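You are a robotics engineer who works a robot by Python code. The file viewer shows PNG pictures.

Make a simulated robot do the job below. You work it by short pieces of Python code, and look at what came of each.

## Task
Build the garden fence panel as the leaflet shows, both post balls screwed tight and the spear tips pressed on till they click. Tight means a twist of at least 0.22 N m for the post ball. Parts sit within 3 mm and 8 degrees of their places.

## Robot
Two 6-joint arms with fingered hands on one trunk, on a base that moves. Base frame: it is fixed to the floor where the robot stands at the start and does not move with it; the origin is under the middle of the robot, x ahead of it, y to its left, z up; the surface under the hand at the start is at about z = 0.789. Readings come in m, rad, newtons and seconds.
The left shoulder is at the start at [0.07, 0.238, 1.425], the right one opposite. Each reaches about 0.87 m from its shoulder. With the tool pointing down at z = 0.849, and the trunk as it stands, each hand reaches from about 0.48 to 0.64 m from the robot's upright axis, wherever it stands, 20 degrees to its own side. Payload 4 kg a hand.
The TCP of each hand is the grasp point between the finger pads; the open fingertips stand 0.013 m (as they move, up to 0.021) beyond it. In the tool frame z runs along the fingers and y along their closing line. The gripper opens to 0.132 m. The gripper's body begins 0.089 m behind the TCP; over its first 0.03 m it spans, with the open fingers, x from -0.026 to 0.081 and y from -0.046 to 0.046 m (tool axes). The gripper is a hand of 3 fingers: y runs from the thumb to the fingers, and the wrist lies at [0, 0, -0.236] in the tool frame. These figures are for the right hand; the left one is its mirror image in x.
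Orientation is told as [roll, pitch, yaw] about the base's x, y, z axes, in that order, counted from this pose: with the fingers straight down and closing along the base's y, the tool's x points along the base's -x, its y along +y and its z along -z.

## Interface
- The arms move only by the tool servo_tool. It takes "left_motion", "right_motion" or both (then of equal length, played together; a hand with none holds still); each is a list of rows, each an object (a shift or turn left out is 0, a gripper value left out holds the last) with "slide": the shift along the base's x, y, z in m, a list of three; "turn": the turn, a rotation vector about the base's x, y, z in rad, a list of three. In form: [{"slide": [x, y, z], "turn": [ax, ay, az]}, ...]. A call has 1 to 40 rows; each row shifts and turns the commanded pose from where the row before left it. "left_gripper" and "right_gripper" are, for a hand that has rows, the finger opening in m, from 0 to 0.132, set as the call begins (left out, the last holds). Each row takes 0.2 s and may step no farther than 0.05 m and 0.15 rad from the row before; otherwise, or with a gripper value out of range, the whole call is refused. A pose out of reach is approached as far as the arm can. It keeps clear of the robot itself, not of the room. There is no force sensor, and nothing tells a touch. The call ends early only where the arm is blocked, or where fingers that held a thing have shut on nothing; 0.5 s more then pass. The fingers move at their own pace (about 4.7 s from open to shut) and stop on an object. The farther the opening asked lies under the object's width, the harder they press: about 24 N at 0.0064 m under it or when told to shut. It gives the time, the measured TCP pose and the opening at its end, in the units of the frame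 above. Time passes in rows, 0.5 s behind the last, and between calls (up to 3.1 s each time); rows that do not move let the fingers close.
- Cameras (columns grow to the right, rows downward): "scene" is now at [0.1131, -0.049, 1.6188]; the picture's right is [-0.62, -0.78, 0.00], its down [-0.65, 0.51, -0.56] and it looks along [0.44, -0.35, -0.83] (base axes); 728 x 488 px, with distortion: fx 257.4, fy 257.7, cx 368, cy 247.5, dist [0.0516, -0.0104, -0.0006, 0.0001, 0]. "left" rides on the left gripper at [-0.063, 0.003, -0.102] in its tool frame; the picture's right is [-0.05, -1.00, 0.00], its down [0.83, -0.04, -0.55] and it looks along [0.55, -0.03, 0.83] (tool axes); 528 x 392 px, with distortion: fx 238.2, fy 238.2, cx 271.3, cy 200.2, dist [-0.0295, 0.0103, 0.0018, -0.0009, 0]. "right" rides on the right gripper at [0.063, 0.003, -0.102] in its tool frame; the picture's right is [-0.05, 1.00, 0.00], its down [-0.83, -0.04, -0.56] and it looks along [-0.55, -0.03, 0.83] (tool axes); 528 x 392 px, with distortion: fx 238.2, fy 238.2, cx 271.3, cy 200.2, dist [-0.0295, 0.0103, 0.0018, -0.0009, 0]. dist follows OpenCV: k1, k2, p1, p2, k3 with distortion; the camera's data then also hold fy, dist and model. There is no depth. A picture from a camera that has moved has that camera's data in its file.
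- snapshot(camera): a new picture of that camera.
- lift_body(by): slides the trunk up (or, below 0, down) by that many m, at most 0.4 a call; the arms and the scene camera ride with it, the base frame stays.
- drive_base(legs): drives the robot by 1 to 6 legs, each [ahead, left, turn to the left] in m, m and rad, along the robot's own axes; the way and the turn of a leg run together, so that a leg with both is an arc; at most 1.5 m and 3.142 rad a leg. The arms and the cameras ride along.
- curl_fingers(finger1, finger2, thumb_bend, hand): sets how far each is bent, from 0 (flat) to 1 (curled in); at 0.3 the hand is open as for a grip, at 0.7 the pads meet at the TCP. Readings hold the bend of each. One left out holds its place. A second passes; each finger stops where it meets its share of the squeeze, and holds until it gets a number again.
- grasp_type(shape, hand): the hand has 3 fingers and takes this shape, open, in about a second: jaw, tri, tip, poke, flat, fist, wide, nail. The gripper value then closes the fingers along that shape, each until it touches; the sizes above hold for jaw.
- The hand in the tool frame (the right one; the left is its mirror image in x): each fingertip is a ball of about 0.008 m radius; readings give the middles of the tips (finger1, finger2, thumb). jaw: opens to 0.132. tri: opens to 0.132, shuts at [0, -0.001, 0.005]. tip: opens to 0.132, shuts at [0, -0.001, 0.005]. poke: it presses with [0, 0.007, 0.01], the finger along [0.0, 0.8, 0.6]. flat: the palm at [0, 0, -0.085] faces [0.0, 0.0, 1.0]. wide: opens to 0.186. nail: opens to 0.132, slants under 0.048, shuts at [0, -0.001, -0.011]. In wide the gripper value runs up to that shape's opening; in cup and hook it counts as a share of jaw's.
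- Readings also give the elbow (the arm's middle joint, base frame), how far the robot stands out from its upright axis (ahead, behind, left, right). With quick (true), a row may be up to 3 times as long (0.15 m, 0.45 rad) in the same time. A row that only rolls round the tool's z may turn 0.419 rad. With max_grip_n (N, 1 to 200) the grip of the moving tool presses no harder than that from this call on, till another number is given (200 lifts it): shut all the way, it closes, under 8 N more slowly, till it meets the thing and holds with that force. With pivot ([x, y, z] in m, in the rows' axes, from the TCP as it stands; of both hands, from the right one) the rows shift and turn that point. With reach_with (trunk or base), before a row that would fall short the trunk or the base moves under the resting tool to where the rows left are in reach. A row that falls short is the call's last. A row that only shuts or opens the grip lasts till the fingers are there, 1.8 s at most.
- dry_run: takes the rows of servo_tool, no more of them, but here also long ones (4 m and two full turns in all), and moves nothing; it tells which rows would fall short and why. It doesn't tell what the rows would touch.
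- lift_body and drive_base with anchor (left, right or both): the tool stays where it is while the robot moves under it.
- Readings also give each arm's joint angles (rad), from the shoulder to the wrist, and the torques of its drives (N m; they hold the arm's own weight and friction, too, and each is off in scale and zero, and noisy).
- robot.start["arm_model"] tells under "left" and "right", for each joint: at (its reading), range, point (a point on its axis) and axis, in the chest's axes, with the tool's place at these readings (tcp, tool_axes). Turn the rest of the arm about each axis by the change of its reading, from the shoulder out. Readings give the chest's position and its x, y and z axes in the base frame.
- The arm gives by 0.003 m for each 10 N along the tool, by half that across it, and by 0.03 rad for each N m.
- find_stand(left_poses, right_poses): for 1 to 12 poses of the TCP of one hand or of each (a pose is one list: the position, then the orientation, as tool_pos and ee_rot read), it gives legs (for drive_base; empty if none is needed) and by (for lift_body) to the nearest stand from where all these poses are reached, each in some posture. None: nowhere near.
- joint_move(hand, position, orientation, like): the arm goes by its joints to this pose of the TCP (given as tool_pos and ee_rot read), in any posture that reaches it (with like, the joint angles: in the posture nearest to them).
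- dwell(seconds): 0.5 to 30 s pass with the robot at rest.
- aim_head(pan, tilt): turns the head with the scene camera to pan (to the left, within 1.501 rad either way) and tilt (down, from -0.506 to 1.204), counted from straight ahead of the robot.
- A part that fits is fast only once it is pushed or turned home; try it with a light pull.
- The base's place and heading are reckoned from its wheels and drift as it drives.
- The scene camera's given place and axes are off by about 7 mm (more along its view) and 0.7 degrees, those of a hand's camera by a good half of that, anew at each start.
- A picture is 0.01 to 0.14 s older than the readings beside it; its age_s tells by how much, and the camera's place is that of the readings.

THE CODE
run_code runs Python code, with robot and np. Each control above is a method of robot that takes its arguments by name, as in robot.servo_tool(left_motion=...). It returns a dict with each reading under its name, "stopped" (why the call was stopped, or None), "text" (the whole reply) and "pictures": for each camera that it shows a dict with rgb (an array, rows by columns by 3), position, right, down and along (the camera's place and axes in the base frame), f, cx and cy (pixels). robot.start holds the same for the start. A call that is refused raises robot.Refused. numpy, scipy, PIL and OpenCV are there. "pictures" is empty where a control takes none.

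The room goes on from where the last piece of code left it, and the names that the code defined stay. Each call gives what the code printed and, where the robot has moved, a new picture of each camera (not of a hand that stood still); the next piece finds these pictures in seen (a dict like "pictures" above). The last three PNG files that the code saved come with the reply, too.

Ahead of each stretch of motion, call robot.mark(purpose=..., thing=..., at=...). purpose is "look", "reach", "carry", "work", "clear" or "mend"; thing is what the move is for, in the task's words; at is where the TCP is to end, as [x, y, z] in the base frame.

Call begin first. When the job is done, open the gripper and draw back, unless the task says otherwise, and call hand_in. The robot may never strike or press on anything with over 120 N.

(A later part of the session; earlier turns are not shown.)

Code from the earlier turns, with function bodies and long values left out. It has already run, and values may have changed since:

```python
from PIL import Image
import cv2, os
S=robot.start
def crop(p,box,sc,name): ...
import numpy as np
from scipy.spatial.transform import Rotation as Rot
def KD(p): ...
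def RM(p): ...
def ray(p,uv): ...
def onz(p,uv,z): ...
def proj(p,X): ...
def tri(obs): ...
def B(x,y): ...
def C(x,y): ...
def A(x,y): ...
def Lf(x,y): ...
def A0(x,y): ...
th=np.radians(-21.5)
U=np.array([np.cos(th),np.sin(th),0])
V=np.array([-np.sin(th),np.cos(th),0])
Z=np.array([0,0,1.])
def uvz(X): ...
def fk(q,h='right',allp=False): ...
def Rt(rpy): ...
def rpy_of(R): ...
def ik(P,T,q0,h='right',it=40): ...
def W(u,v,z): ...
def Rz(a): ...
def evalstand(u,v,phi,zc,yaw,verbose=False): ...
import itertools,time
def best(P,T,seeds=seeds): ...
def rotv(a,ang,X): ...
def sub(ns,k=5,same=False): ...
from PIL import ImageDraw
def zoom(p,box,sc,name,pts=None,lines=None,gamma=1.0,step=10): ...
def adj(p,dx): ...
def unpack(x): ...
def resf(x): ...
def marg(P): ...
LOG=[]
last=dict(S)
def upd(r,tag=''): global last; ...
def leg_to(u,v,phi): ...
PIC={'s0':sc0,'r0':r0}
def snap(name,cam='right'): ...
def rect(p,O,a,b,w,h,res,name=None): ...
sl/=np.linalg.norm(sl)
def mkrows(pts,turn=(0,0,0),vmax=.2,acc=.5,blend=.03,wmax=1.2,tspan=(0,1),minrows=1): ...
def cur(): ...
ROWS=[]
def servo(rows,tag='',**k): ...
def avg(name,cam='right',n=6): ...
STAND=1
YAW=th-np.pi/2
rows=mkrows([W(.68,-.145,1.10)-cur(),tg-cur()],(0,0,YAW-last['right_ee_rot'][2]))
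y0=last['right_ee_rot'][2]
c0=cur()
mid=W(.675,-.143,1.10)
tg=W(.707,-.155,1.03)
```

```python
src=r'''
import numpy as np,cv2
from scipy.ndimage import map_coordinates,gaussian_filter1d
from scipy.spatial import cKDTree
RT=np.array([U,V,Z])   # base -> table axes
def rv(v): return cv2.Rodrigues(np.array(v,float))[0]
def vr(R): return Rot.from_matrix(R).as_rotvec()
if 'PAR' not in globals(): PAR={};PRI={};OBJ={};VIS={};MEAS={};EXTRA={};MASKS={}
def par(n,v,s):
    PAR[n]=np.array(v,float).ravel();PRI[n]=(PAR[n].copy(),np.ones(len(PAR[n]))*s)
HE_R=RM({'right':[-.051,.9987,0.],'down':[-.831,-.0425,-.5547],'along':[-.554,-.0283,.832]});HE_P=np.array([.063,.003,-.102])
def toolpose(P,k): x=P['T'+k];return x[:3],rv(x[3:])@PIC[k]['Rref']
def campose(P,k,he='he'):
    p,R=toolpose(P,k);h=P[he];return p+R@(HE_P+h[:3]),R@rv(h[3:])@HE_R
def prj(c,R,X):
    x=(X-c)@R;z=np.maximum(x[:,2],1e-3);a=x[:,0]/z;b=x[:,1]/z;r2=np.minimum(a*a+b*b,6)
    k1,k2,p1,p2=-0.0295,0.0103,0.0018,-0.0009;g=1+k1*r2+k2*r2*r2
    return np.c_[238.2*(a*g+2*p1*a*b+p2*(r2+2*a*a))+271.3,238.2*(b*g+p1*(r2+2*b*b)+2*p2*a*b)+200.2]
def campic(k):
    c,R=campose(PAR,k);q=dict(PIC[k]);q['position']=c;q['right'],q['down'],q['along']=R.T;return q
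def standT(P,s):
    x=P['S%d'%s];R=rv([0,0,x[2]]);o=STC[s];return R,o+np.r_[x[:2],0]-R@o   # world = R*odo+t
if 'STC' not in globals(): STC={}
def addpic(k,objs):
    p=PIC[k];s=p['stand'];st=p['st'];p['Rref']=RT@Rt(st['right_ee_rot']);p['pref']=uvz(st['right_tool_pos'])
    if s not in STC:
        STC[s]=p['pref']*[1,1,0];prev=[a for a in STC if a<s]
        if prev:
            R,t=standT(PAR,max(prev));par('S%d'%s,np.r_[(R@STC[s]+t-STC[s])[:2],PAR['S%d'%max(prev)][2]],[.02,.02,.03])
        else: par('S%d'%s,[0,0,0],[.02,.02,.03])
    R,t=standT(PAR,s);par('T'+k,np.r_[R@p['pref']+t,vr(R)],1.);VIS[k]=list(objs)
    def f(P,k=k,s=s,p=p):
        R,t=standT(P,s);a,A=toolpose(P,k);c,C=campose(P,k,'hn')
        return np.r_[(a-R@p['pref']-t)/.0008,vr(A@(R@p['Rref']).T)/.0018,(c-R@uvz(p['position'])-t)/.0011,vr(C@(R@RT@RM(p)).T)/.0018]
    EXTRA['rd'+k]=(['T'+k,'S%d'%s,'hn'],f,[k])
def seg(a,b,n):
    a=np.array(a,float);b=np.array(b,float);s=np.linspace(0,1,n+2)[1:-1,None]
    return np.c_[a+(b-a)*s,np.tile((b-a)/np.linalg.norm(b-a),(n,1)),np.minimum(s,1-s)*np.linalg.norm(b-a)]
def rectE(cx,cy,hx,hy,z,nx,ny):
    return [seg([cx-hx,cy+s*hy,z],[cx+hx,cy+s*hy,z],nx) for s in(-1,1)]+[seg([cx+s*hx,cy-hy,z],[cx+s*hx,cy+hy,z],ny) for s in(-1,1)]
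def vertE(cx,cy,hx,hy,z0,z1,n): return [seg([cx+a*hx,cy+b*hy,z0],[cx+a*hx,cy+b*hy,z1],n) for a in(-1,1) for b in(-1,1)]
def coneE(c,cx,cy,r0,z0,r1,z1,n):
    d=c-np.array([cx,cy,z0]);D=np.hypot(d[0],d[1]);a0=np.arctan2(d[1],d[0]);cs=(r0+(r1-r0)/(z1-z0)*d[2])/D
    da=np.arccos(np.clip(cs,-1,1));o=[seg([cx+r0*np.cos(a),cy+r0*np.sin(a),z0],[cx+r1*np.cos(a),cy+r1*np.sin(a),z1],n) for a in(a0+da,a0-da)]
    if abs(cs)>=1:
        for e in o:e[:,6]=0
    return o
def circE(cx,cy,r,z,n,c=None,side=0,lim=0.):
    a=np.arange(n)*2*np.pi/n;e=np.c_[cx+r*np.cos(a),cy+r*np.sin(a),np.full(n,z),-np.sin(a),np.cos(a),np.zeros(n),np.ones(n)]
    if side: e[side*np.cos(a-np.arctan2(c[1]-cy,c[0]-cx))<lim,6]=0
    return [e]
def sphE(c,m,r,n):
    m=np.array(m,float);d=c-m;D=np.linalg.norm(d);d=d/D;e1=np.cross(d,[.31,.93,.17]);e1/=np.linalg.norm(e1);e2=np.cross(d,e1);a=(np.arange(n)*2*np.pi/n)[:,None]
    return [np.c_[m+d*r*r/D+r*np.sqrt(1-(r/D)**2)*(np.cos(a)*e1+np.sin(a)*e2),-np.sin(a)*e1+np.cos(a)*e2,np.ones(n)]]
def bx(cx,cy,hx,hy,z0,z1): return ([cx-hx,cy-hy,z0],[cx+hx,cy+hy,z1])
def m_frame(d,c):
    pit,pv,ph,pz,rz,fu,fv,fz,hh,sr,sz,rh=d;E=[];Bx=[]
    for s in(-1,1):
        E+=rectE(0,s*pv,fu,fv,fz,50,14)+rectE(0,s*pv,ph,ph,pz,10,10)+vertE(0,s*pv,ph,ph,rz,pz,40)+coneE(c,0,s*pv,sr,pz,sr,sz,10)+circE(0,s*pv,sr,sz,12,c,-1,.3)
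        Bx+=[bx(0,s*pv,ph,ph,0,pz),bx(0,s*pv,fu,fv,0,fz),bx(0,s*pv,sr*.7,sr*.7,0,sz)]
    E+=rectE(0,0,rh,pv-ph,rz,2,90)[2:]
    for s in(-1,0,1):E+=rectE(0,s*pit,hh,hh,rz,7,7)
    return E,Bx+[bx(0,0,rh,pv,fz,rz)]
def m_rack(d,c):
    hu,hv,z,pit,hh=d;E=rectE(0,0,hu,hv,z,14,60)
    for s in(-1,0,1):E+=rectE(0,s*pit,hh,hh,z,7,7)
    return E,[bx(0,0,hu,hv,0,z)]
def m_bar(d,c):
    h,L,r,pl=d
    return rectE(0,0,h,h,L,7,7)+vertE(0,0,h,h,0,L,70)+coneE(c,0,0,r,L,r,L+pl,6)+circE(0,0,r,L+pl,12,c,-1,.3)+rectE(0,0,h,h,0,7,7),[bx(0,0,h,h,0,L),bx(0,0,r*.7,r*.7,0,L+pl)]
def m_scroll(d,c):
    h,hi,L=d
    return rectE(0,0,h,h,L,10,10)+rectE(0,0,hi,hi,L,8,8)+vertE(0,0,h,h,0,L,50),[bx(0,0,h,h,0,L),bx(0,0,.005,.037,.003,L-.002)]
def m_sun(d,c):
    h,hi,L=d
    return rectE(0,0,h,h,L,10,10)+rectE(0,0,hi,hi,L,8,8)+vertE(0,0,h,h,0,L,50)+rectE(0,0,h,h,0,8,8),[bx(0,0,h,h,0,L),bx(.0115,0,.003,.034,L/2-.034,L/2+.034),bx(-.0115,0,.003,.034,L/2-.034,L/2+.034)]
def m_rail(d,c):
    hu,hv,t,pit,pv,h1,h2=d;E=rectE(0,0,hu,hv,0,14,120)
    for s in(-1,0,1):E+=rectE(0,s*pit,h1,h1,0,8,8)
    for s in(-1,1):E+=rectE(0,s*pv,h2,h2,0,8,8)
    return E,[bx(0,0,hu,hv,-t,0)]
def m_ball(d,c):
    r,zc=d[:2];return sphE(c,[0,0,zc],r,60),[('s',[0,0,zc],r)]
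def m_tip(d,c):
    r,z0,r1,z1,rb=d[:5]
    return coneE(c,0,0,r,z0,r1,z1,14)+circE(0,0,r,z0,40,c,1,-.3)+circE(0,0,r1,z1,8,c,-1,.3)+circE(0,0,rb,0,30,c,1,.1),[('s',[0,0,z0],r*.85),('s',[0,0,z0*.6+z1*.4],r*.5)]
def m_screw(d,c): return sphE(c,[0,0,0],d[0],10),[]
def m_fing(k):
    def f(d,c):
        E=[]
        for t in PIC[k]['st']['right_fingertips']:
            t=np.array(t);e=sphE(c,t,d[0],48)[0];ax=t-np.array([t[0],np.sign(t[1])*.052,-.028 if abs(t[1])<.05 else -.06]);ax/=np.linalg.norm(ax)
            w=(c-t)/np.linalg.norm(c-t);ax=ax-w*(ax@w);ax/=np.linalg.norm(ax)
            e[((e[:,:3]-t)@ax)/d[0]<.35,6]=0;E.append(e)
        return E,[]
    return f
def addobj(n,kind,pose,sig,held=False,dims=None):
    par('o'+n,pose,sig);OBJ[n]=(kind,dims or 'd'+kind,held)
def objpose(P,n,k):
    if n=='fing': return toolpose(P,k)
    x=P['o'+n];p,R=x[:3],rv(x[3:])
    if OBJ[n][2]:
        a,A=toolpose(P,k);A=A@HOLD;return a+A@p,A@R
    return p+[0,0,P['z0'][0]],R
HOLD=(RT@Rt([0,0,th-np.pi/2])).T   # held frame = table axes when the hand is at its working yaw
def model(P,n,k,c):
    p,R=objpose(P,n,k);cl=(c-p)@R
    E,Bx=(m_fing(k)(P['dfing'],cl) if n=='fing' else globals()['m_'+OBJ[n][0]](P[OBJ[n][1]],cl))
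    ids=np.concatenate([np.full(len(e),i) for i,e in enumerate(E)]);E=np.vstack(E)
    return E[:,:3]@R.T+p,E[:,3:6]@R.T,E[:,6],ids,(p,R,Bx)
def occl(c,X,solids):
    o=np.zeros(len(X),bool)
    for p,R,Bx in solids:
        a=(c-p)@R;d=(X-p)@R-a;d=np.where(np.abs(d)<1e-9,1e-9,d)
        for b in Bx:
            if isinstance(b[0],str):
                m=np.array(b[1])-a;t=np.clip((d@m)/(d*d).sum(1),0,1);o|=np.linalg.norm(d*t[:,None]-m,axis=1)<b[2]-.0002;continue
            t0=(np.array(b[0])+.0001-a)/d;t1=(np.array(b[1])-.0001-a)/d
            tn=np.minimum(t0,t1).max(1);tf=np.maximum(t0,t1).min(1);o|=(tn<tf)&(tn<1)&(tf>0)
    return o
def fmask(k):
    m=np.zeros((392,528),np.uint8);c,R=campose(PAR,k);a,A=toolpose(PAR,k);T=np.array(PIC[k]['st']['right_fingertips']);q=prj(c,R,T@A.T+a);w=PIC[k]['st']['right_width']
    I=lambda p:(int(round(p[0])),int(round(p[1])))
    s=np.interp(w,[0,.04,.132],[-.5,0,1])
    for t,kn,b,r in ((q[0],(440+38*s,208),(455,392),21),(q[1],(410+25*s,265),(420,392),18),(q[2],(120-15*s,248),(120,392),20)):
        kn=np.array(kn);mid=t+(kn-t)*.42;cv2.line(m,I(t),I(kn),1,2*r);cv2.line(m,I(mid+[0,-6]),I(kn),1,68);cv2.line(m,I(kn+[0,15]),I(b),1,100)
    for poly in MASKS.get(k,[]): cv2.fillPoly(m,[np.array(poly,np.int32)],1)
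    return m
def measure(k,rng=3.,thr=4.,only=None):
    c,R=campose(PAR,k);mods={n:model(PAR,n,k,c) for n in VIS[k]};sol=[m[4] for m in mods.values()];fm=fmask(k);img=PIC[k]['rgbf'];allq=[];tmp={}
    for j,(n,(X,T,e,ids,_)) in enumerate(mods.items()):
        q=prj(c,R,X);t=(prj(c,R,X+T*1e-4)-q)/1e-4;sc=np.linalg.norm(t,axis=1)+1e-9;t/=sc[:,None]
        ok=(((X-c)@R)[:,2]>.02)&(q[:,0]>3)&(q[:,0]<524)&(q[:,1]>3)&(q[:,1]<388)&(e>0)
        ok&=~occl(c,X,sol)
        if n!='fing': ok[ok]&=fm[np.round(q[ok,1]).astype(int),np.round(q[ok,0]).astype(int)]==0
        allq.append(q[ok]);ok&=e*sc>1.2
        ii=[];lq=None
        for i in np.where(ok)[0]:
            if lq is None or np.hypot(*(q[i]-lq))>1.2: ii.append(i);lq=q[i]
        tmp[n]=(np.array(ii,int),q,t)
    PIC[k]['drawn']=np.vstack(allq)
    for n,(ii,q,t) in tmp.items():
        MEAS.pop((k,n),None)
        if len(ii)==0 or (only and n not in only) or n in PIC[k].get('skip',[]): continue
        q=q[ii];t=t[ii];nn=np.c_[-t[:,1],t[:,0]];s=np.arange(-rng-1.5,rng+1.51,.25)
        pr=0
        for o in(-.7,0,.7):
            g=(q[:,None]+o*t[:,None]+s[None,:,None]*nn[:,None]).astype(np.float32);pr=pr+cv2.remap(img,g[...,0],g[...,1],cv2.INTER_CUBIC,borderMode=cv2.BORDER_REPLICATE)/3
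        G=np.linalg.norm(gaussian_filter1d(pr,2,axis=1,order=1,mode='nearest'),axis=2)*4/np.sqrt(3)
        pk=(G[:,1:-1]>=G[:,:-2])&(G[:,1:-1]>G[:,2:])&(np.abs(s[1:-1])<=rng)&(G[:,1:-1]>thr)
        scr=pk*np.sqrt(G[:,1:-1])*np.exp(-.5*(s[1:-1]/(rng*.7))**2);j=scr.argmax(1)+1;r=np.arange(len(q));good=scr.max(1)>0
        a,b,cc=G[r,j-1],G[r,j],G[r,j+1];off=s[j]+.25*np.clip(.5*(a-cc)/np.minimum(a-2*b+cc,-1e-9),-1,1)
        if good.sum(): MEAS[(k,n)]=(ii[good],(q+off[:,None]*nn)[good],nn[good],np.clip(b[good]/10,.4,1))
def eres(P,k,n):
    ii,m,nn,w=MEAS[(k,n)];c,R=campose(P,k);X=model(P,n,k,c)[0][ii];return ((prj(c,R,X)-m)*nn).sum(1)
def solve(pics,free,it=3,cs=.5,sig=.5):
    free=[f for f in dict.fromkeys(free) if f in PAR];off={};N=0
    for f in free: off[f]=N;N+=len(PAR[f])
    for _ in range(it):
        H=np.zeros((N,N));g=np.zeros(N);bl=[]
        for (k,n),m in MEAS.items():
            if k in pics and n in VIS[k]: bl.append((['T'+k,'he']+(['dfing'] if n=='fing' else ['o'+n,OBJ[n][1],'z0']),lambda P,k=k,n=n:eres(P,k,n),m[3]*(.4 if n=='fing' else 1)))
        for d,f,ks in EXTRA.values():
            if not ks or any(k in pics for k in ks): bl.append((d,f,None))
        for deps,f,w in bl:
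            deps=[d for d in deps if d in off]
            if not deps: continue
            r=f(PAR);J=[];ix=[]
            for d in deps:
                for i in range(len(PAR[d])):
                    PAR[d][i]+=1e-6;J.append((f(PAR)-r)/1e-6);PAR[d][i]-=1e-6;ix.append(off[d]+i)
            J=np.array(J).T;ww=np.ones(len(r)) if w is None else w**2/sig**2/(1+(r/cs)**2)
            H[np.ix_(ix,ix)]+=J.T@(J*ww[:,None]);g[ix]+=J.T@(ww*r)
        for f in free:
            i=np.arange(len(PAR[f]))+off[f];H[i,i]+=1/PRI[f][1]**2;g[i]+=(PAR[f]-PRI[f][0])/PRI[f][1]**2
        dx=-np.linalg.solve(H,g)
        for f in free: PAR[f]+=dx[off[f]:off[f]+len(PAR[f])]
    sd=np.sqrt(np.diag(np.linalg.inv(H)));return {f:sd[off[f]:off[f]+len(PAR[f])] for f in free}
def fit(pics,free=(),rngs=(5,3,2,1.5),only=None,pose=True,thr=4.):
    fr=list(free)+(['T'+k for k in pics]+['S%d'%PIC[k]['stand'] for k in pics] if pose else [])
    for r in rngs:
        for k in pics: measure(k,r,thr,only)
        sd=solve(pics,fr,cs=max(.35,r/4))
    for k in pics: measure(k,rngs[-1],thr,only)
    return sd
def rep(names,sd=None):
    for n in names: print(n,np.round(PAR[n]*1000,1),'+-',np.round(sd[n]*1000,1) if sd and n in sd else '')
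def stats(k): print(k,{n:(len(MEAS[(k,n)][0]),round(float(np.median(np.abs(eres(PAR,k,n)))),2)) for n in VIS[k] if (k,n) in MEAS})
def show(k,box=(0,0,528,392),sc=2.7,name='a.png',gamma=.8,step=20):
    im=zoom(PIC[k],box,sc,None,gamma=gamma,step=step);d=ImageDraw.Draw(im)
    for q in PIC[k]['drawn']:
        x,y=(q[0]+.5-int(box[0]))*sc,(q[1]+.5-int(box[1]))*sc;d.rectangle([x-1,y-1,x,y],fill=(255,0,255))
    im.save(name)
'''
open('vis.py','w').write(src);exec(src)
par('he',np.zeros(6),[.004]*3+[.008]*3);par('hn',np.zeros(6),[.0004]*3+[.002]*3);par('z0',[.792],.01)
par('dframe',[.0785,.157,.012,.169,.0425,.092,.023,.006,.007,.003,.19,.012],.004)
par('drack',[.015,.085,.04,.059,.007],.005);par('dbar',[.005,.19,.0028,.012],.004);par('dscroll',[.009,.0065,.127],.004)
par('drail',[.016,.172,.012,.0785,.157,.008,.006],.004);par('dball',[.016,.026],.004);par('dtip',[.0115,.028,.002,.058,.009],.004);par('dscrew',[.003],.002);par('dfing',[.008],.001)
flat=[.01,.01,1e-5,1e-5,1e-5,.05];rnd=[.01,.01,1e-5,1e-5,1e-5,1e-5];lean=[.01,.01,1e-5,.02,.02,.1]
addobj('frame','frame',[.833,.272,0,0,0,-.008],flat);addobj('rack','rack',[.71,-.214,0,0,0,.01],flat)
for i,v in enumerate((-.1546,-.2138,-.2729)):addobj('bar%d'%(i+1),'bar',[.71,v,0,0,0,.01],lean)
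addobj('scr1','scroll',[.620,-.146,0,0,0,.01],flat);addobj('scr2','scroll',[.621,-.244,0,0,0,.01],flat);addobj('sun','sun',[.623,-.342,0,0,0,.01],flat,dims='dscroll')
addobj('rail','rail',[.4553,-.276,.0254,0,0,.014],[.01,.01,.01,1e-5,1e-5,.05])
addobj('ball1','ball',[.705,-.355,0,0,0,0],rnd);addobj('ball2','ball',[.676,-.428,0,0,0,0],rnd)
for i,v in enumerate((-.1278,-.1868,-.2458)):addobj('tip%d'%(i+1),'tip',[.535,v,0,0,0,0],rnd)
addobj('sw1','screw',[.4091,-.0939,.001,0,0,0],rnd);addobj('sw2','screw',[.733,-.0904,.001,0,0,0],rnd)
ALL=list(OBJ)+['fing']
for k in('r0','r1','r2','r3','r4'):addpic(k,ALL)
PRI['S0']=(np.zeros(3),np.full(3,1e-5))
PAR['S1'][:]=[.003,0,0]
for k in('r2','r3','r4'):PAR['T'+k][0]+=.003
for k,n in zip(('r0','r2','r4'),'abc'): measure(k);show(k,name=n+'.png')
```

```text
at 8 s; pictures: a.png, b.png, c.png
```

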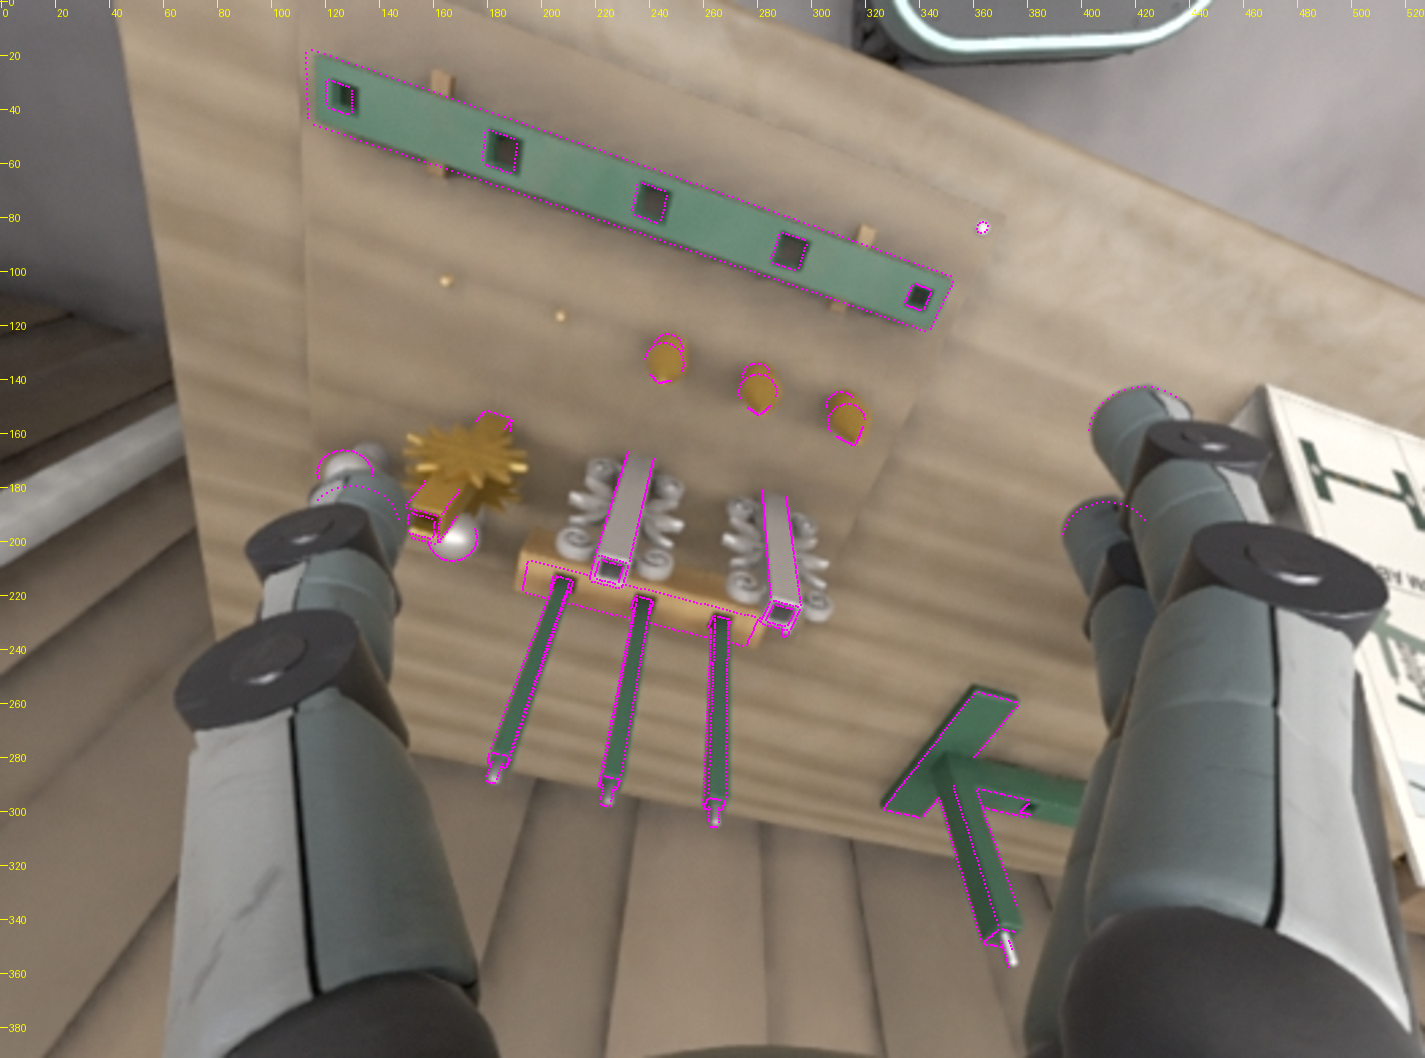

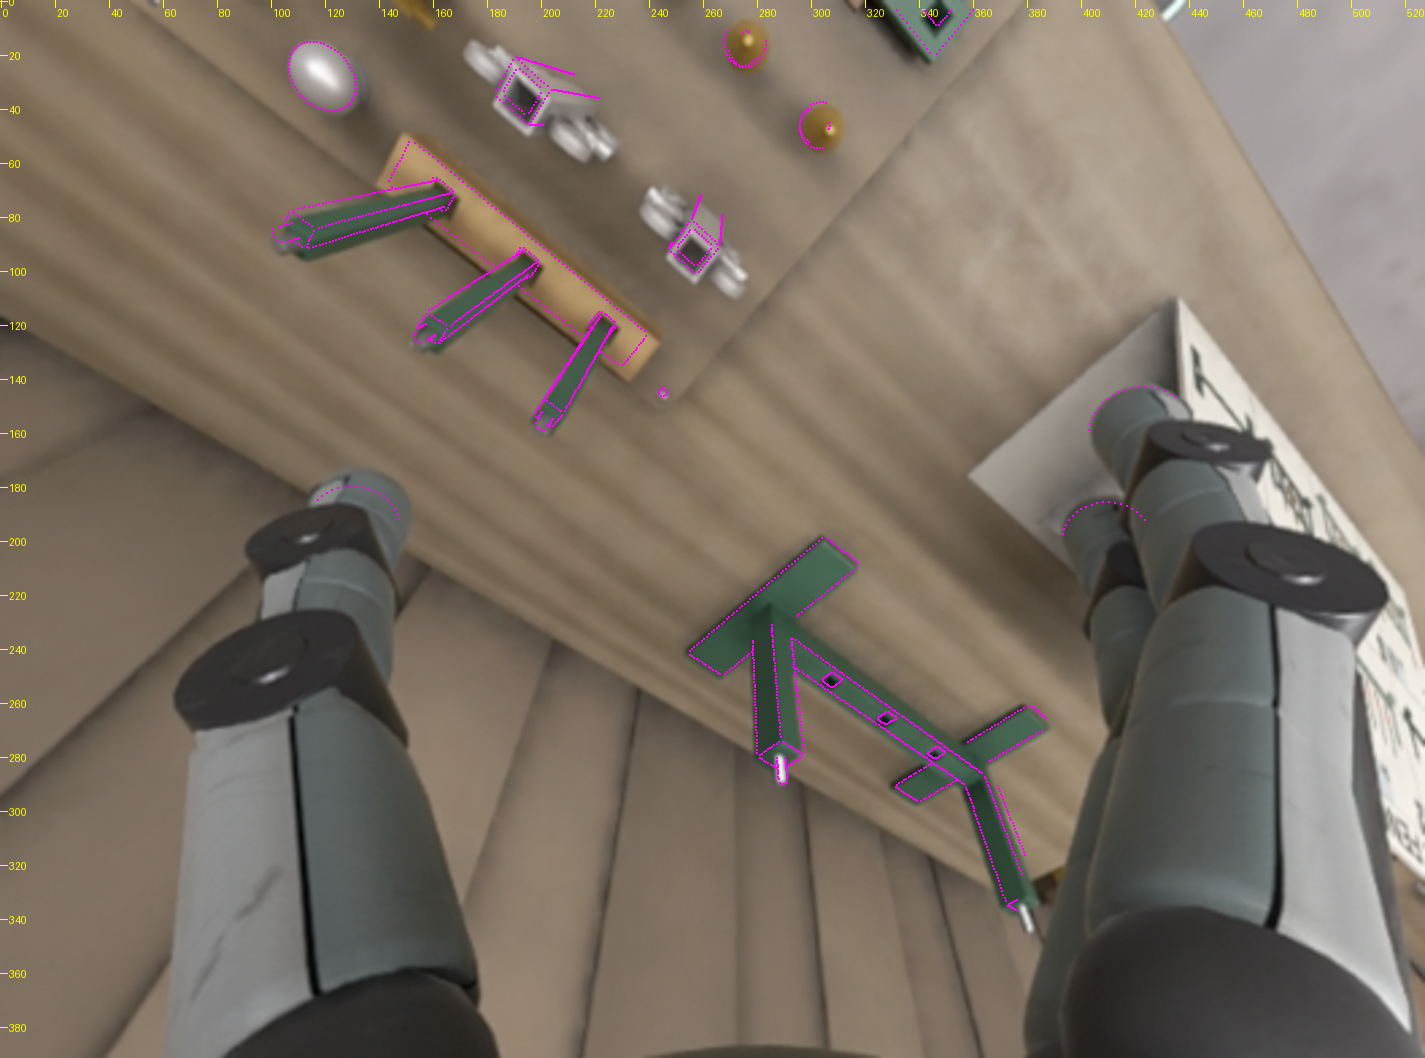

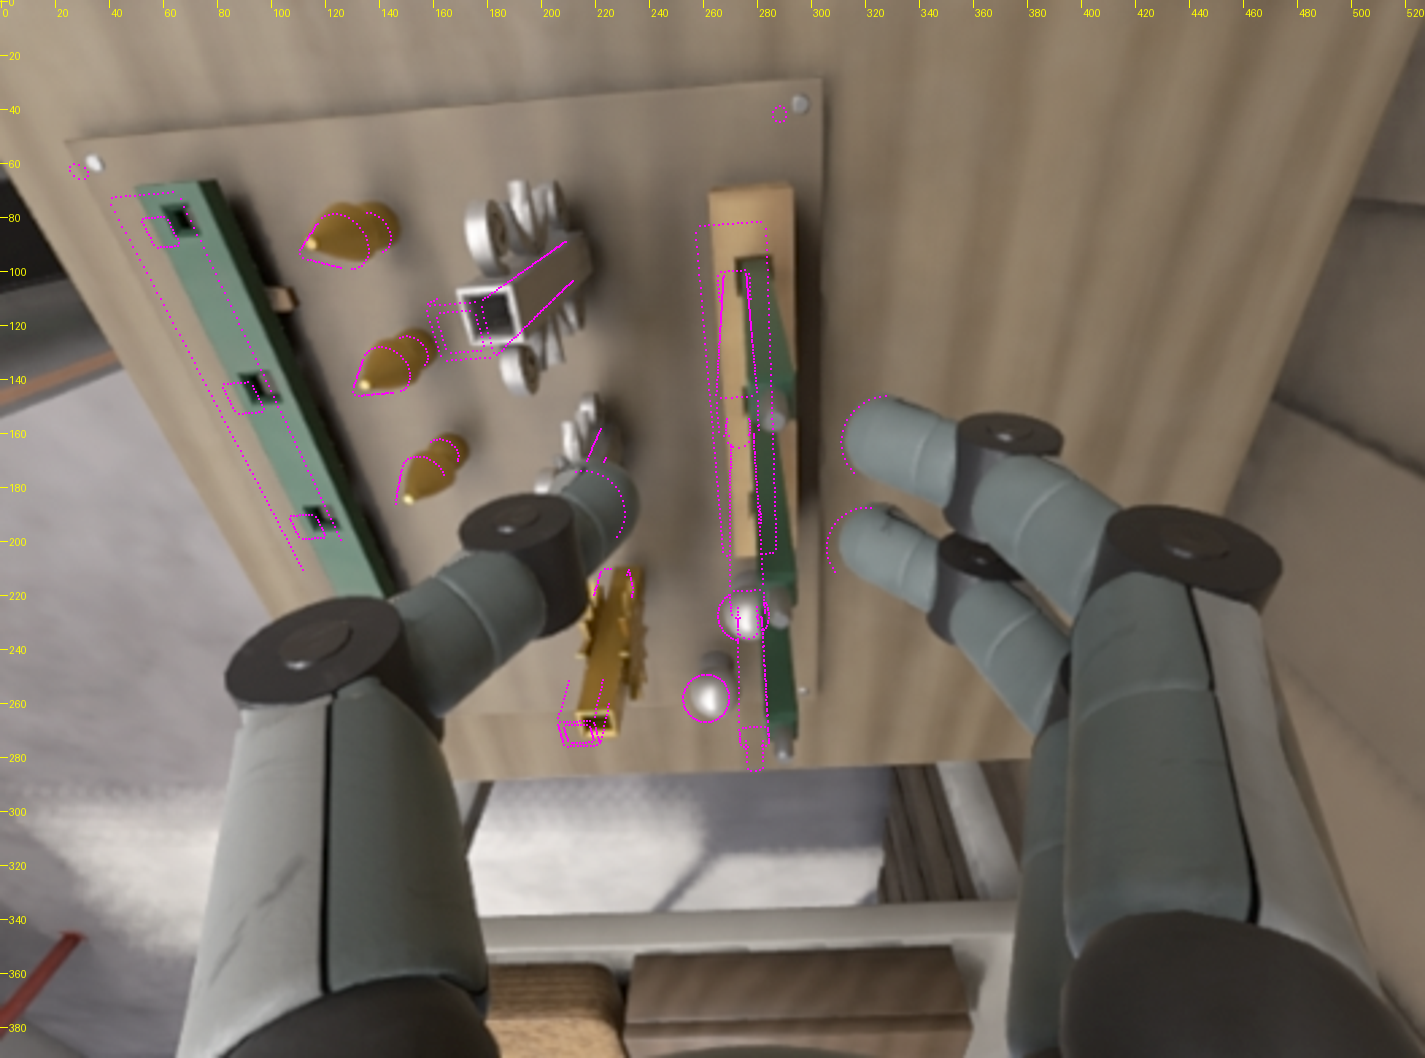

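```python
def pt(k,n,loc,uv,s=.7):
    def f(P):
        p,R=objpose(P,n,k);c,C=campose(P,k);return (prj(c,C,(p+R@np.array(loc(P[OBJ[n][1]]),float))[None])[0]-uv)/s
    EXTRA['pt%s%s%s'%(k,n,uv)]=(['T'+k,'he','o'+n,OBJ[n][1],'z0'],f,[k])
def clearpts():
    for e in [e for e in EXTRA if e.startswith('pt')]: del EXTRA[e]
z27=lambda x,y:(x/2.7-.5,y/2.7-.5)
z6=lambda x,y:(90+x/6-.5,y/6-.5)
pin=lambda d:[0,0,d[1]+d[3]];top=lambda d:[0,0,d[2]];org=lambda d:[0,0,0];tipt=lambda d:[0,0,d[3]];bc=lambda d:[0,0,d[1]]
rc=lambda a,b:(lambda d:[a*d[0],b*d[1],d[2]]);rh=lambda i:(lambda d:[0,[d[4],d[3],0,-d[3],-d[4]][i],0])
for n,l,uv in [('bar1',pin,(264.7,303.8)),('bar2',pin,(224.9,295.9)),('bar3',pin,(182.6,287.4)),('scr1',top,(289.3,226.5)),('scr2',top,(226.2,210.4)),('sun',top,(157.5,193.5)),('sw1',org,(363.8,83.9)),('rail',rh(0),(340.3,109.7)),('rail',rh(2),(241.7,74.7)),('rail',rh(4),(127.5,35.6)),('tip1',tipt,(317.5,163)),('tip2',tipt,(282.2,151.8)),('tip3',tipt,(245.3,140.3)),('ball1',bc,(168.3,198.3)),('rack',rc(1,1),(279.8,239.3)),('rack',rc(1,-1),(190,217.7)),('frame',lambda d:[0,-d[1],d[10]],(375,356))]: pt('r0',n,l,uv)
for n,l,uv in [('bar1',pin,(668,946)),('bar2',pin,(397,764)),('bar3',pin,(88,545)),('scr1',top,(1000,568)),('scr2',top,(620,226)),('sw2',org,(932,882)),('tip1',tipt,(1307,289)),('tip2',tipt,(1124,89)),('ball1',bc,(182,174)),('rack',rc(1,1),(857,849)),('rack',rc(-1,1),(930,764)),('rack',rc(-1,-1),(358,294)),('rack',rc(1,-1),(296,411))]: pt('r2',n,l,z6(*uv))
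pt('r2','frame',lambda d:[0,-d[1],d[10]],z27(782,780));pt('r2','frame',lambda d:[0,d[1],d[10]],z27(1031,929))
for n,l,uv in [('bar1',pin,(758,454)),('scr1',top,(680,175)),('scr2',top,(477,291)),('sun',top,(308,390)),('sw2',org,(858,305)),('tip3',tipt,(400,77)),('ball1',bc,(465,449)),('ball2',bc,(357,456)),('rail',rh(4),(43,112)),('rack',rc(1,1),(817,331)),('rack',rc(-1,1),(793,272)),('rack',rc(-1,-1),(517,412)),('frame',lambda d:[-d[5],-d[1]-d[6],d[7]],(1174,177)),('frame',lambda d:[d[5],-d[1]-d[6],d[7]],(1195,450))]: pt('r3',n,l,z27(*uv))
for n,l,uv in [('bar1',pin,(773,419)),('bar2',pin,(781,618)),('bar3',pin,(785,754)),('scr1',top,(491,316)),('sun',top,(597,723)),('sw2',org,(800,103)),('sw1',org,(95,162)),('tip1',tipt,(311,243)),('tip2',tipt,(364,384)),('tip3',tipt,(408,499)),('ball2',bc,(715,692)),('rail',rh(0),(181,219)),('rail',rh(1),(260,387)),('rail',rh(2),(322,518)),('rack',rc(1,1),(793,188)),('rack',rc(-1,1),(709,193)),('rack',rc(-1,-1),(734,557))]: pt('r4',n,l,z27(*uv))
MEAS.clear()
K0=['r0','r1','r2','r3','r4']
GL=['he','hn','z0','dfing']+['o'+n for n in OBJ]+list({o[1] for o in OBJ.values()})
sd=solve(K0,GL+['T'+k for k in K0]+['S1'],it=5)
print({e:np.round(f(PAR),1).tolist() for e,(d,f,k) in EXTRA.items() if np.abs(f(PAR)).max()>1.5})
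rep(['he','hn','S1','z0'],sd)
t0=time.time();sd=fit(K0,GL,rngs=(3,2.5,2,1.5));clearpts();sd=fit(K0,GL,rngs=(1.5,1.2));print(time.time()-t0)
rep(GL+['S1']+['T'+k for k in K0],sd)
for k in K0: stats(k);print(np.round(EXTRA['rd'+k][1](PAR),1))
show('r3',(0,0,528,260),2.8,'a.png');show('r4',(20,20,350,300),4.3,'b.png');show('r2',(90,0,400,350),3.5,'c.png')
```

```text
{'rdr2': [0.6, 0.2, -1.1, -0.3, -0.8, -0.2, -0.1, 0.1, 1.5, 0.6, 0.7, -0.1], 'rdr4': [0.5, -0.2, -0.4, -0.3, 0.2, -0.3, -0.6, -0.5, 1.5, -0.0, 0.1, 0.6]}
he [-2.1 -2.9 -0.2 -1.6  0.4 -2.2] +- [0.9 1.  3.7 2.2 2.2 6.1]
hn [-0.2  0.   0.2  0.  -1.1  0.5] +- [0.3 0.3 0.3 1.  1.  1. ]
S1 [-1.2 -1.4  1. ] +- [1.5 1.4 2.8]
z0 [790.6] +- [4.3]
27.338032484054565
he [ -0.9  -2.8  -2.6  -0.2   2.8 -12.7] +- [0.2 0.2 0.3 0.9 0.9 1.8]
hn [-0.1 -0.   0.2  0.  -1.1  0.5] +- [0.3 0.3 0.3 1.  1.  1. ]
z0 [792.1] +- [1.6]
dfing [8.4] +- [0.2]
oframe [835.7 283.7  -0.   -0.   -0.   -2. ] +- [2.  2.2 0.  0.  0.  2.2]
orack [ 714.4 -211.2   -0.    -0.     0.    23.2] +- [1.2 0.7 0.  0.  0.  2.2]
obar1 [ 713.2 -151.7   -0.    -0.     0.4   39.2] +- [1.2 0.8 0.  1.3 1.5 9.7]
obar2 [ 714.7 -211.2    0.     1.4   -0.1   51.5] +- [1.2 0.8 0.  1.4 1.5 9.3]
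obar3 [ 715.9 -271.1   -0.    -1.1   -0.4   -2.1] +- [1.2 0.8 0.  1.4 1.8 7.7]
oscr1 [ 623.1 -143.9    0.    -0.    -0.    28.4] +- [0.9 0.7 0.  0.  0.  6.6]
oscr2 [ 625.5 -243.3   -0.     0.    -0.     9.6] +- [0.9 0.6 0.  0.  0.  7.8]
osun [ 627.8 -342.6    0.    -0.    -0.    -5. ] +- [0.9 0.7 0.  0.  0.  9.6]
orail [ 456.6 -277.1   20.     0.    -0.    25. ] +- [0.6 0.5 0.4 0.  0.  2.1]
oball1 [ 706.  -353.9    0.    -0.     0.    -0. ] +- [1.2 0.9 0.  0.  0.  0. ]
oball2 [ 679. -423.   -0.   -0.    0.    0.] +- [1.1 1.  0.  0.  0.  0. ]
otip1 [ 533.4 -126.     0.     0.     0.     0. ] +- [0.7 0.7 0.  0.  0.  0. ]
otip2 [ 534.8 -185.6    0.    -0.    -0.     0. ] +- [0.7 0.6 0.  0.  0.  0. ]
otip3 [ 536.3 -245.3    0.    -0.    -0.    -0. ] +- [0.7 0.6 0.  0.  0.  0. ]
osw1 [408.1 -94.3   1.    0.   -0.    0. ] +- [0.7 0.8 0.  0.  0.  0. ]
osw2 [734.7 -86.1   1.    0.    0.   -0. ] +- [1.3 1.  0.  0.  0.  0. ]
dscroll [  9.5   6.8 122.7] +- [0.  0.1 0.6]
drail [ 15.4 174.4  12.   79.8 159.6   8.8   6.4] +- [0.1 0.6 4.  0.3 0.6 0.1 0.1]
dframe [ 79.9 159.6  12.5 165.2  35.9  94.   24.4   0.4   7.3   1.9 184.5  14.4] +- [0.5 0.7 0.1 0.8 0.8 0.4 0.1 0.8 0.3 0.3 1.1 0.1]
dball [15.6 27.7] +- [0.1 0.5]
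dscrew [2.8] +- [0.1]
dbar [  5.9 188.7   3.4  12. ] +- [0.  0.8 0.1 0.3]
drack [18.  94.3 33.8 59.8  8.5] +- [0.1 0.4 0.4 0.2 0.1]
dtip [12.2 29.   2.1 60.6  9.9] +- [0.1 0.5 0.3 0.9 0.1]
S1 [-0.5  0.9  0.1] +- [1.  0.8 1.2]
Tr0 [ 465.9 -226.2 1096.     2.     1.     0.3] +- [0.5 0.5 0.4 0.9 1.  1. ]
Tr1 [ 465.6 -226.7 1159.     1.5    1.9    0.2] +- [0.5 0.5 0.4 0.9 1.  1. ]
Tr2 [ 611.8 -124.  1158.9    0.3   -1.9    0.1] +- [0.8 0.6 0.4 0.9 1.  1.1]
Tr3 [ 674.  -140.8 1099.8   -0.7    0.3   -0.1] +- [0.9 0.8 0.3 0.9 0.9 1.1]
Tr4 [ 705.8 -155.3 1028.4   -0.5    2.3   -0.6] +- [1.1 0.9 0.4 1.  1.  1.1]
r0 {'frame': (200, 0.17), 'rack': (98, 0.13), 'bar1': (117, 0.1), 'bar2': (134, 0.15), 'bar3': (140, 0.14), 'scr1': (76, 0.22), 'scr2': (78, 0.16), 'sun': (52, 0.18), 'rail': (394, 0.15), 'ball1': (16, 0.32), 'ball2': (11, 0.13), 'tip1': (27, 0.13), 'tip2': (24, 0.15), 'tip3': (25, 0.14), 'sw1': (8, 0.2), 'sw2': (4, 0.81), 'fing': (40, 0.51)}
[ 0.5 -1.   1.7  1.1  0.6  0.2 -0.9 -0.2 -0.8  0.8 -0.4 -0.2]
r1 {'frame': (182, 0.13), 'rack': (135, 0.11), 'bar1': (81, 0.1), 'bar2': (102, 0.15), 'bar3': (101, 0.13), 'scr1': (69, 0.23), 'scr2': (67, 0.22), 'sun': (50, 0.24), 'rail': (369, 0.14), 'ball1': (24, 0.39), 'ball2': (27, 0.18), 'tip1': (24, 0.15), 'tip2': (21, 0.23), 'tip3': (18, 0.18), 'sw1': (5, 0.24), 'sw2': (5, 0.57), 'fing': (42, 0.39)}
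[-0.4  0.8 -0.2  0.8  1.   0.1  0.4  0.2 -0.8 -0.5  0.4 -0.3]
r2 {'frame': (399, 0.14), 'rack': (175, 0.08), 'bar1': (86, 0.12), 'bar2': (71, 0.17), 'bar3': (115, 0.09), 'scr1': (67, 0.23), 'scr2': (98, 0.19), 'rail': (34, 0.12), 'ball1': (46, 0.31), 'tip1': (38, 0.11), 'tip2': (39, 0.18), 'sw2': (3, 0.44), 'fing': (43, 0.46)}
[ 0.2  0.8 -1.   0.1 -1.  -0.  -0.4  0.3  1.5  1.1  0.5  0.1]
r3 {'frame': (195, 0.07), 'rack': (171, 0.07), 'bar1': (72, 0.15), 'bar2': (65, 0.12), 'bar3': (41, 0.08), 'scr1': (79, 0.09), 'scr2': (100, 0.14), 'sun': (68, 0.22), 'rail': (118, 0.12), 'ball1': (21, 0.17), 'ball2': (25, 0.23), 'tip2': (24, 0.13), 'tip3': (47, 0.17), 'sw2': (4, 0.35), 'fing': (33, 0.27)}
[ 0.7 -0.  -0.8 -0.4  0.2 -0.1 -0.9  0.3  0.1  0.3  1.   0.2]
r4 {'rack': (175, 0.11), 'bar1': (82, 0.11), 'bar2': (102, 0.15), 'bar3': (118, 0.18), 'scr1': (102, 0.21), 'scr2': (3, 0.54), 'sun': (82, 0.18), 'rail': (215, 0.2), 'ball1': (17, 0.17), 'ball2': (25, 0.5), 'tip1': (46, 0.12), 'tip2': (47, 0.17), 'tip3': (29, 0.18), 'sw1': (7, 0.19), 'sw2': (10, 0.25), 'fing': (23, 0.41)}
[ 0.4 -0.6 -0.6 -0.3  1.3 -0.4 -0.5 -0.7  1.4  0.   1.2  0.4]
at 8 s; pictures: a.png, b.png, c.png
```

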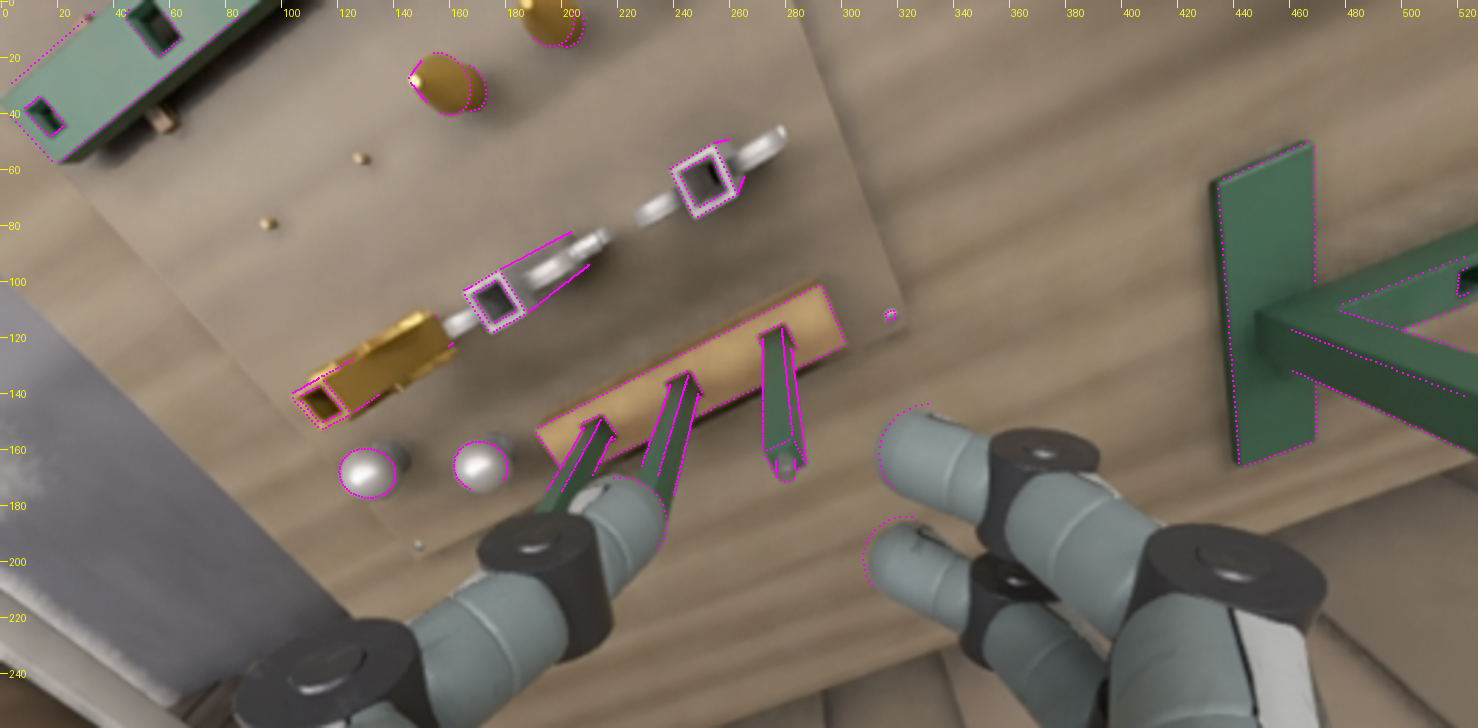

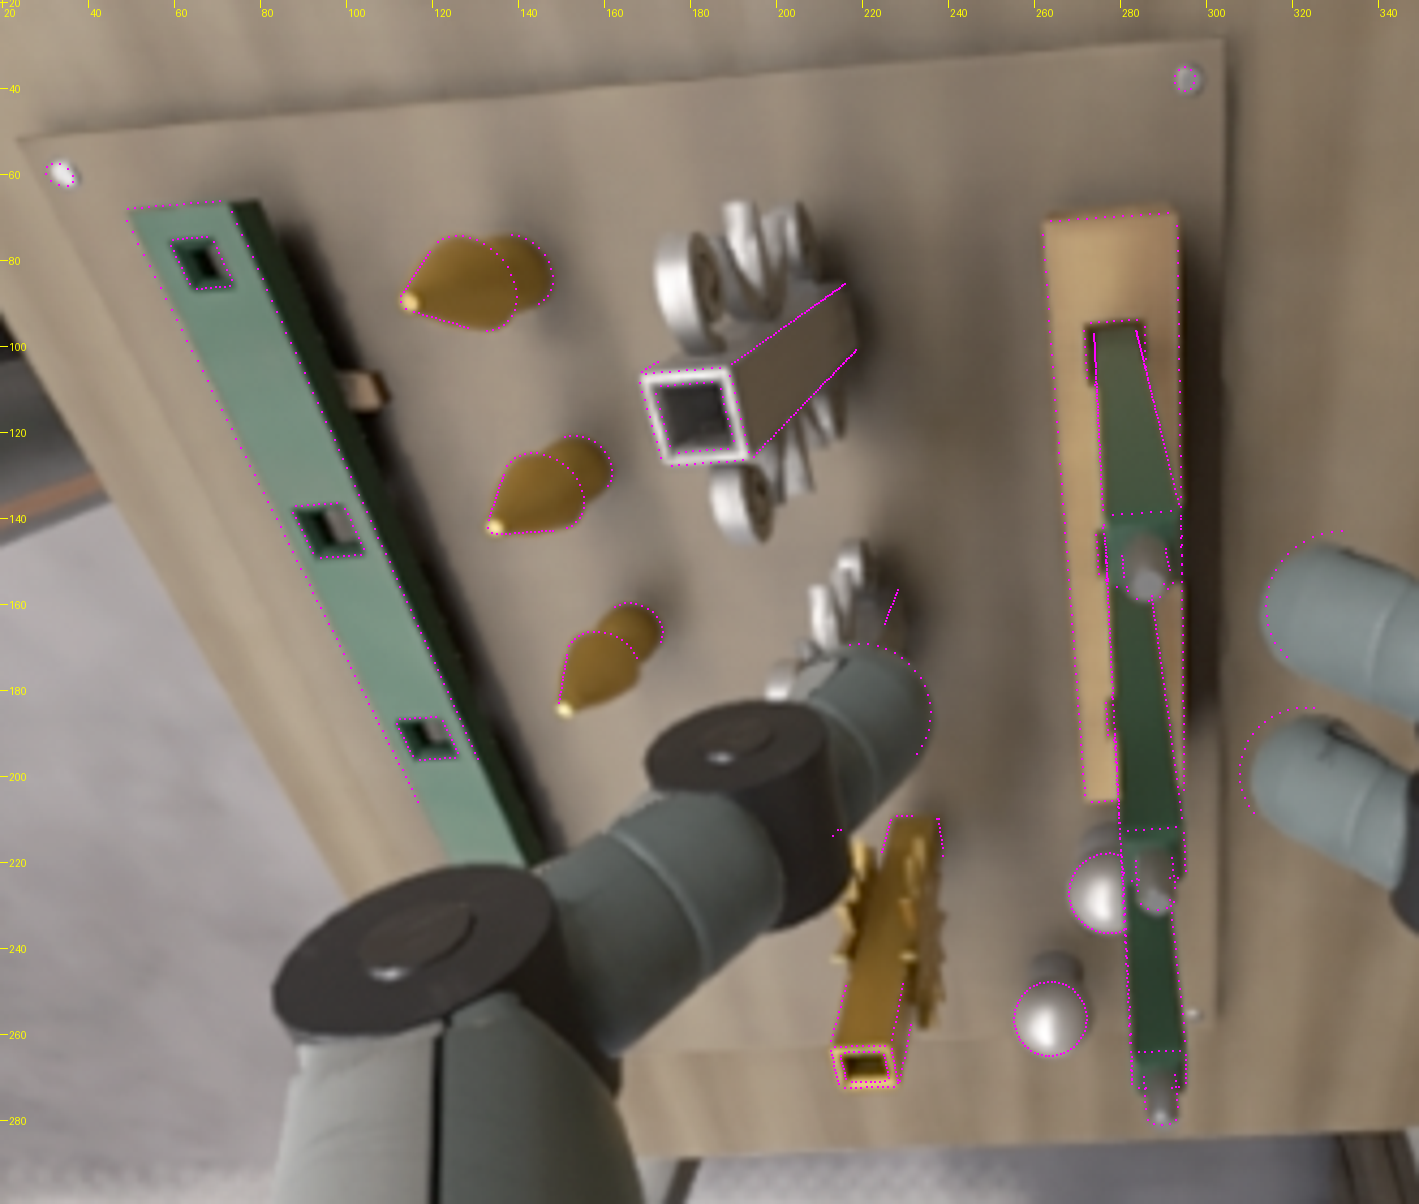

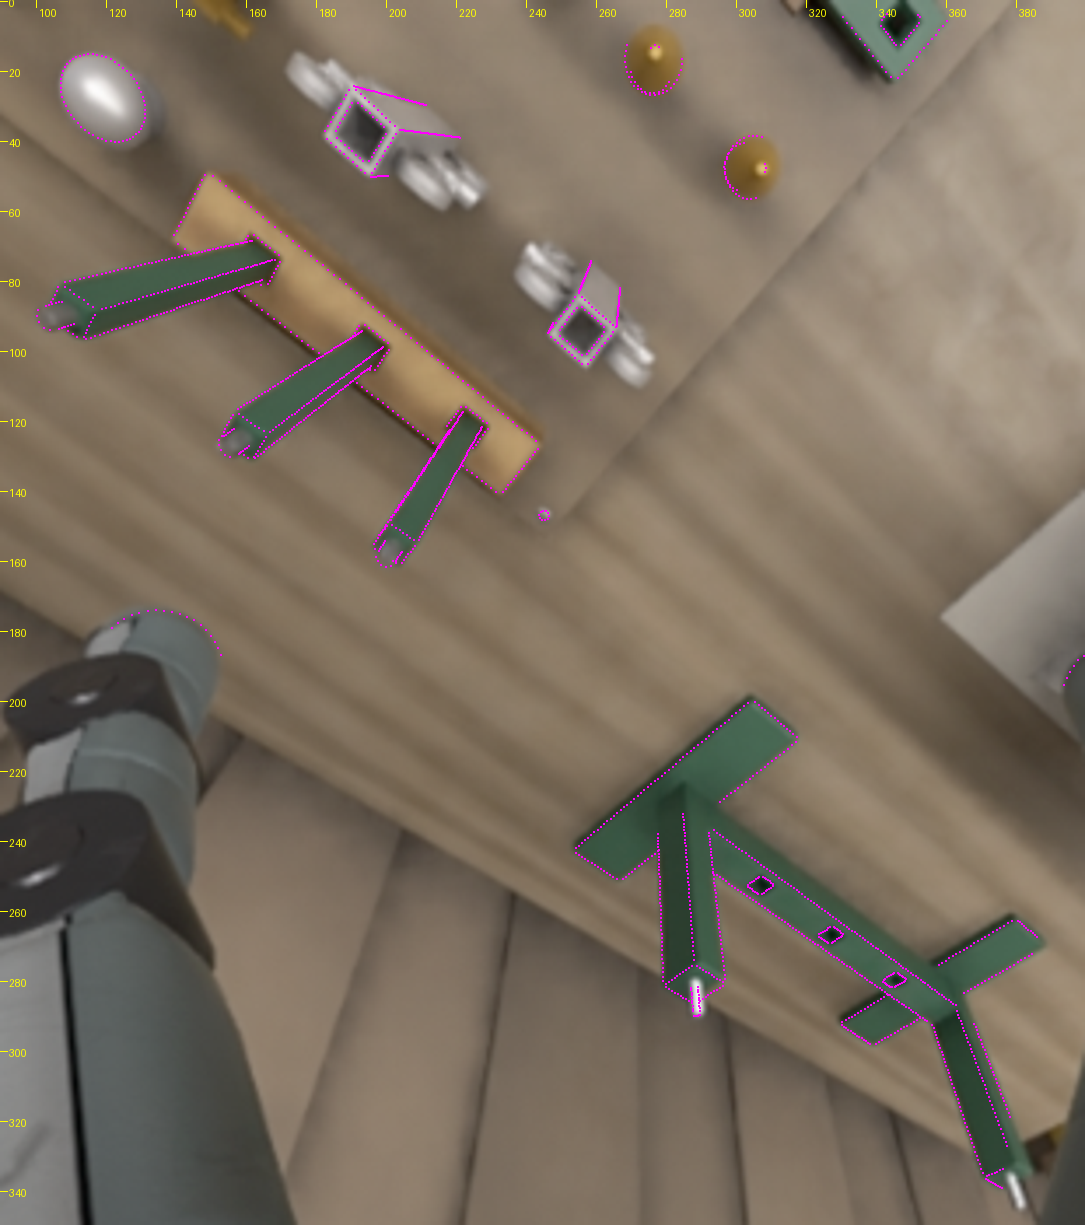

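```python
src=src.replace("for t in PIC[k]['st']['right_fingertips']:\n            t=np.array(t);e=sphE(c,t,d[0],48)[0]","for j,t in enumerate(PIC[k]['st']['right_fingertips']):\n            t=np.array(t);e=sphE(c,t,d[j//2],48)[0]")
exec(src);par('dfing',[.0078,.0088],.001)
EXTRA['dims']=(['dframe','drail','drack'],lambda P:np.r_[P['dframe'][0]-.08,P['dframe'][1]-.16,P['drail'][3]-.08,P['drail'][4]-.16,P['drack'][3]-.06]/.0002,[])
PAR['he'][2]=0;PAR['he'][5]=-.004
MEAS={k:v for k,v in MEAS.items() if k[1]!='fing'}
solve(K0,GL+['T'+k for k in K0]+['S1']);rep(['he'])
for r_ in (4,3,2):
    for k in K0:
        keep_={a:b for a,b in MEAS.items() if a[0]==k and a[1]!='fing'};measure(k,r_,only=['fing']);MEAS.update(keep_)
    sd=solve(K0,GL+['T'+k for k in K0]+['S1'],cs=.7,it=2)
sd=fit(K0,GL,rngs=(1.5,))
rep(['he','hn','dfing','z0','obar1','orack','dbar','Tr4','S1'],sd)
for k in K0: print(k,len(MEAS[(k,'fing')][0]),np.median(np.abs(eres(PAR,k,'fing'))),PIC[k]['st']['right_fingertips'])
show('r4',(180,120,360,240),7,'a.png');show('r2',(100,120,460,240),4,'b.png')
```

```text
he [-1.8 -1.9 -0.4 -0.4  3.6 -2.7] +- 
he [-0.7 -2.  -2.8 -0.3  2.8 -9.7] +- [0.2 0.4 0.3 0.9 0.9 3. ]
hn [-0.1  0.1  0.2 -0.1 -1.1  0.5] +- [0.3 0.3 0.3 1.  1.  1. ]
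dfing [7.7 8.9] +- [0.2 0.2]
z0 [791.3] +- [0.7]
obar1 [ 713.9 -151.7   -0.    -0.2    0.1   40.3] +- [0.7 0.9 0.  1.2 1.5 9.5]
orack [ 714.8 -211.3   -0.    -0.     0.    20.3] +- [0.7 0.9 0.  0.  0.  3.3]
dbar [  5.9 189.1   3.4  12. ] +- [0.  0.4 0.1 0.3]
Tr4 [ 705.8 -155.3 1028.2   -0.4    2.6   -0.5] +- [0.7 0.9 0.4 1.  1.  1.1]
S1 [-0.1  0.8  0.2] +- [0.7 0.8 1.2]
r0 54 0.49720201200611436 [[0.012, 0.074, 0.0049], [-0.0117, 0.0741, 0.0043], [-0.0003, -0.0748, 0.004]]
r1 53 0.5187163898401862 [[0.012, 0.074, 0.0049], [-0.0117, 0.0741, 0.0043], [-0.0003, -0.0748, 0.004]]
r2 54 0.5257818470426294 [[0.012, 0.074, 0.0049], [-0.0117, 0.0741, 0.0043], [-0.0003, -0.0748, 0.004]]
r3 51 0.2544395548726458 [[0.0118, 0.028, 0.0046], [-0.0112, 0.0262, 0.0052], [0.0001, -0.0283, 0.0037]]
r4 35 0.5562790039610024 [[0.0124, 0.0281, 0.0045], [-0.0112, 0.0262, 0.0052], [0.0005, -0.0292, 0.004]]
at 8 s; pictures: a.png, b.png
```

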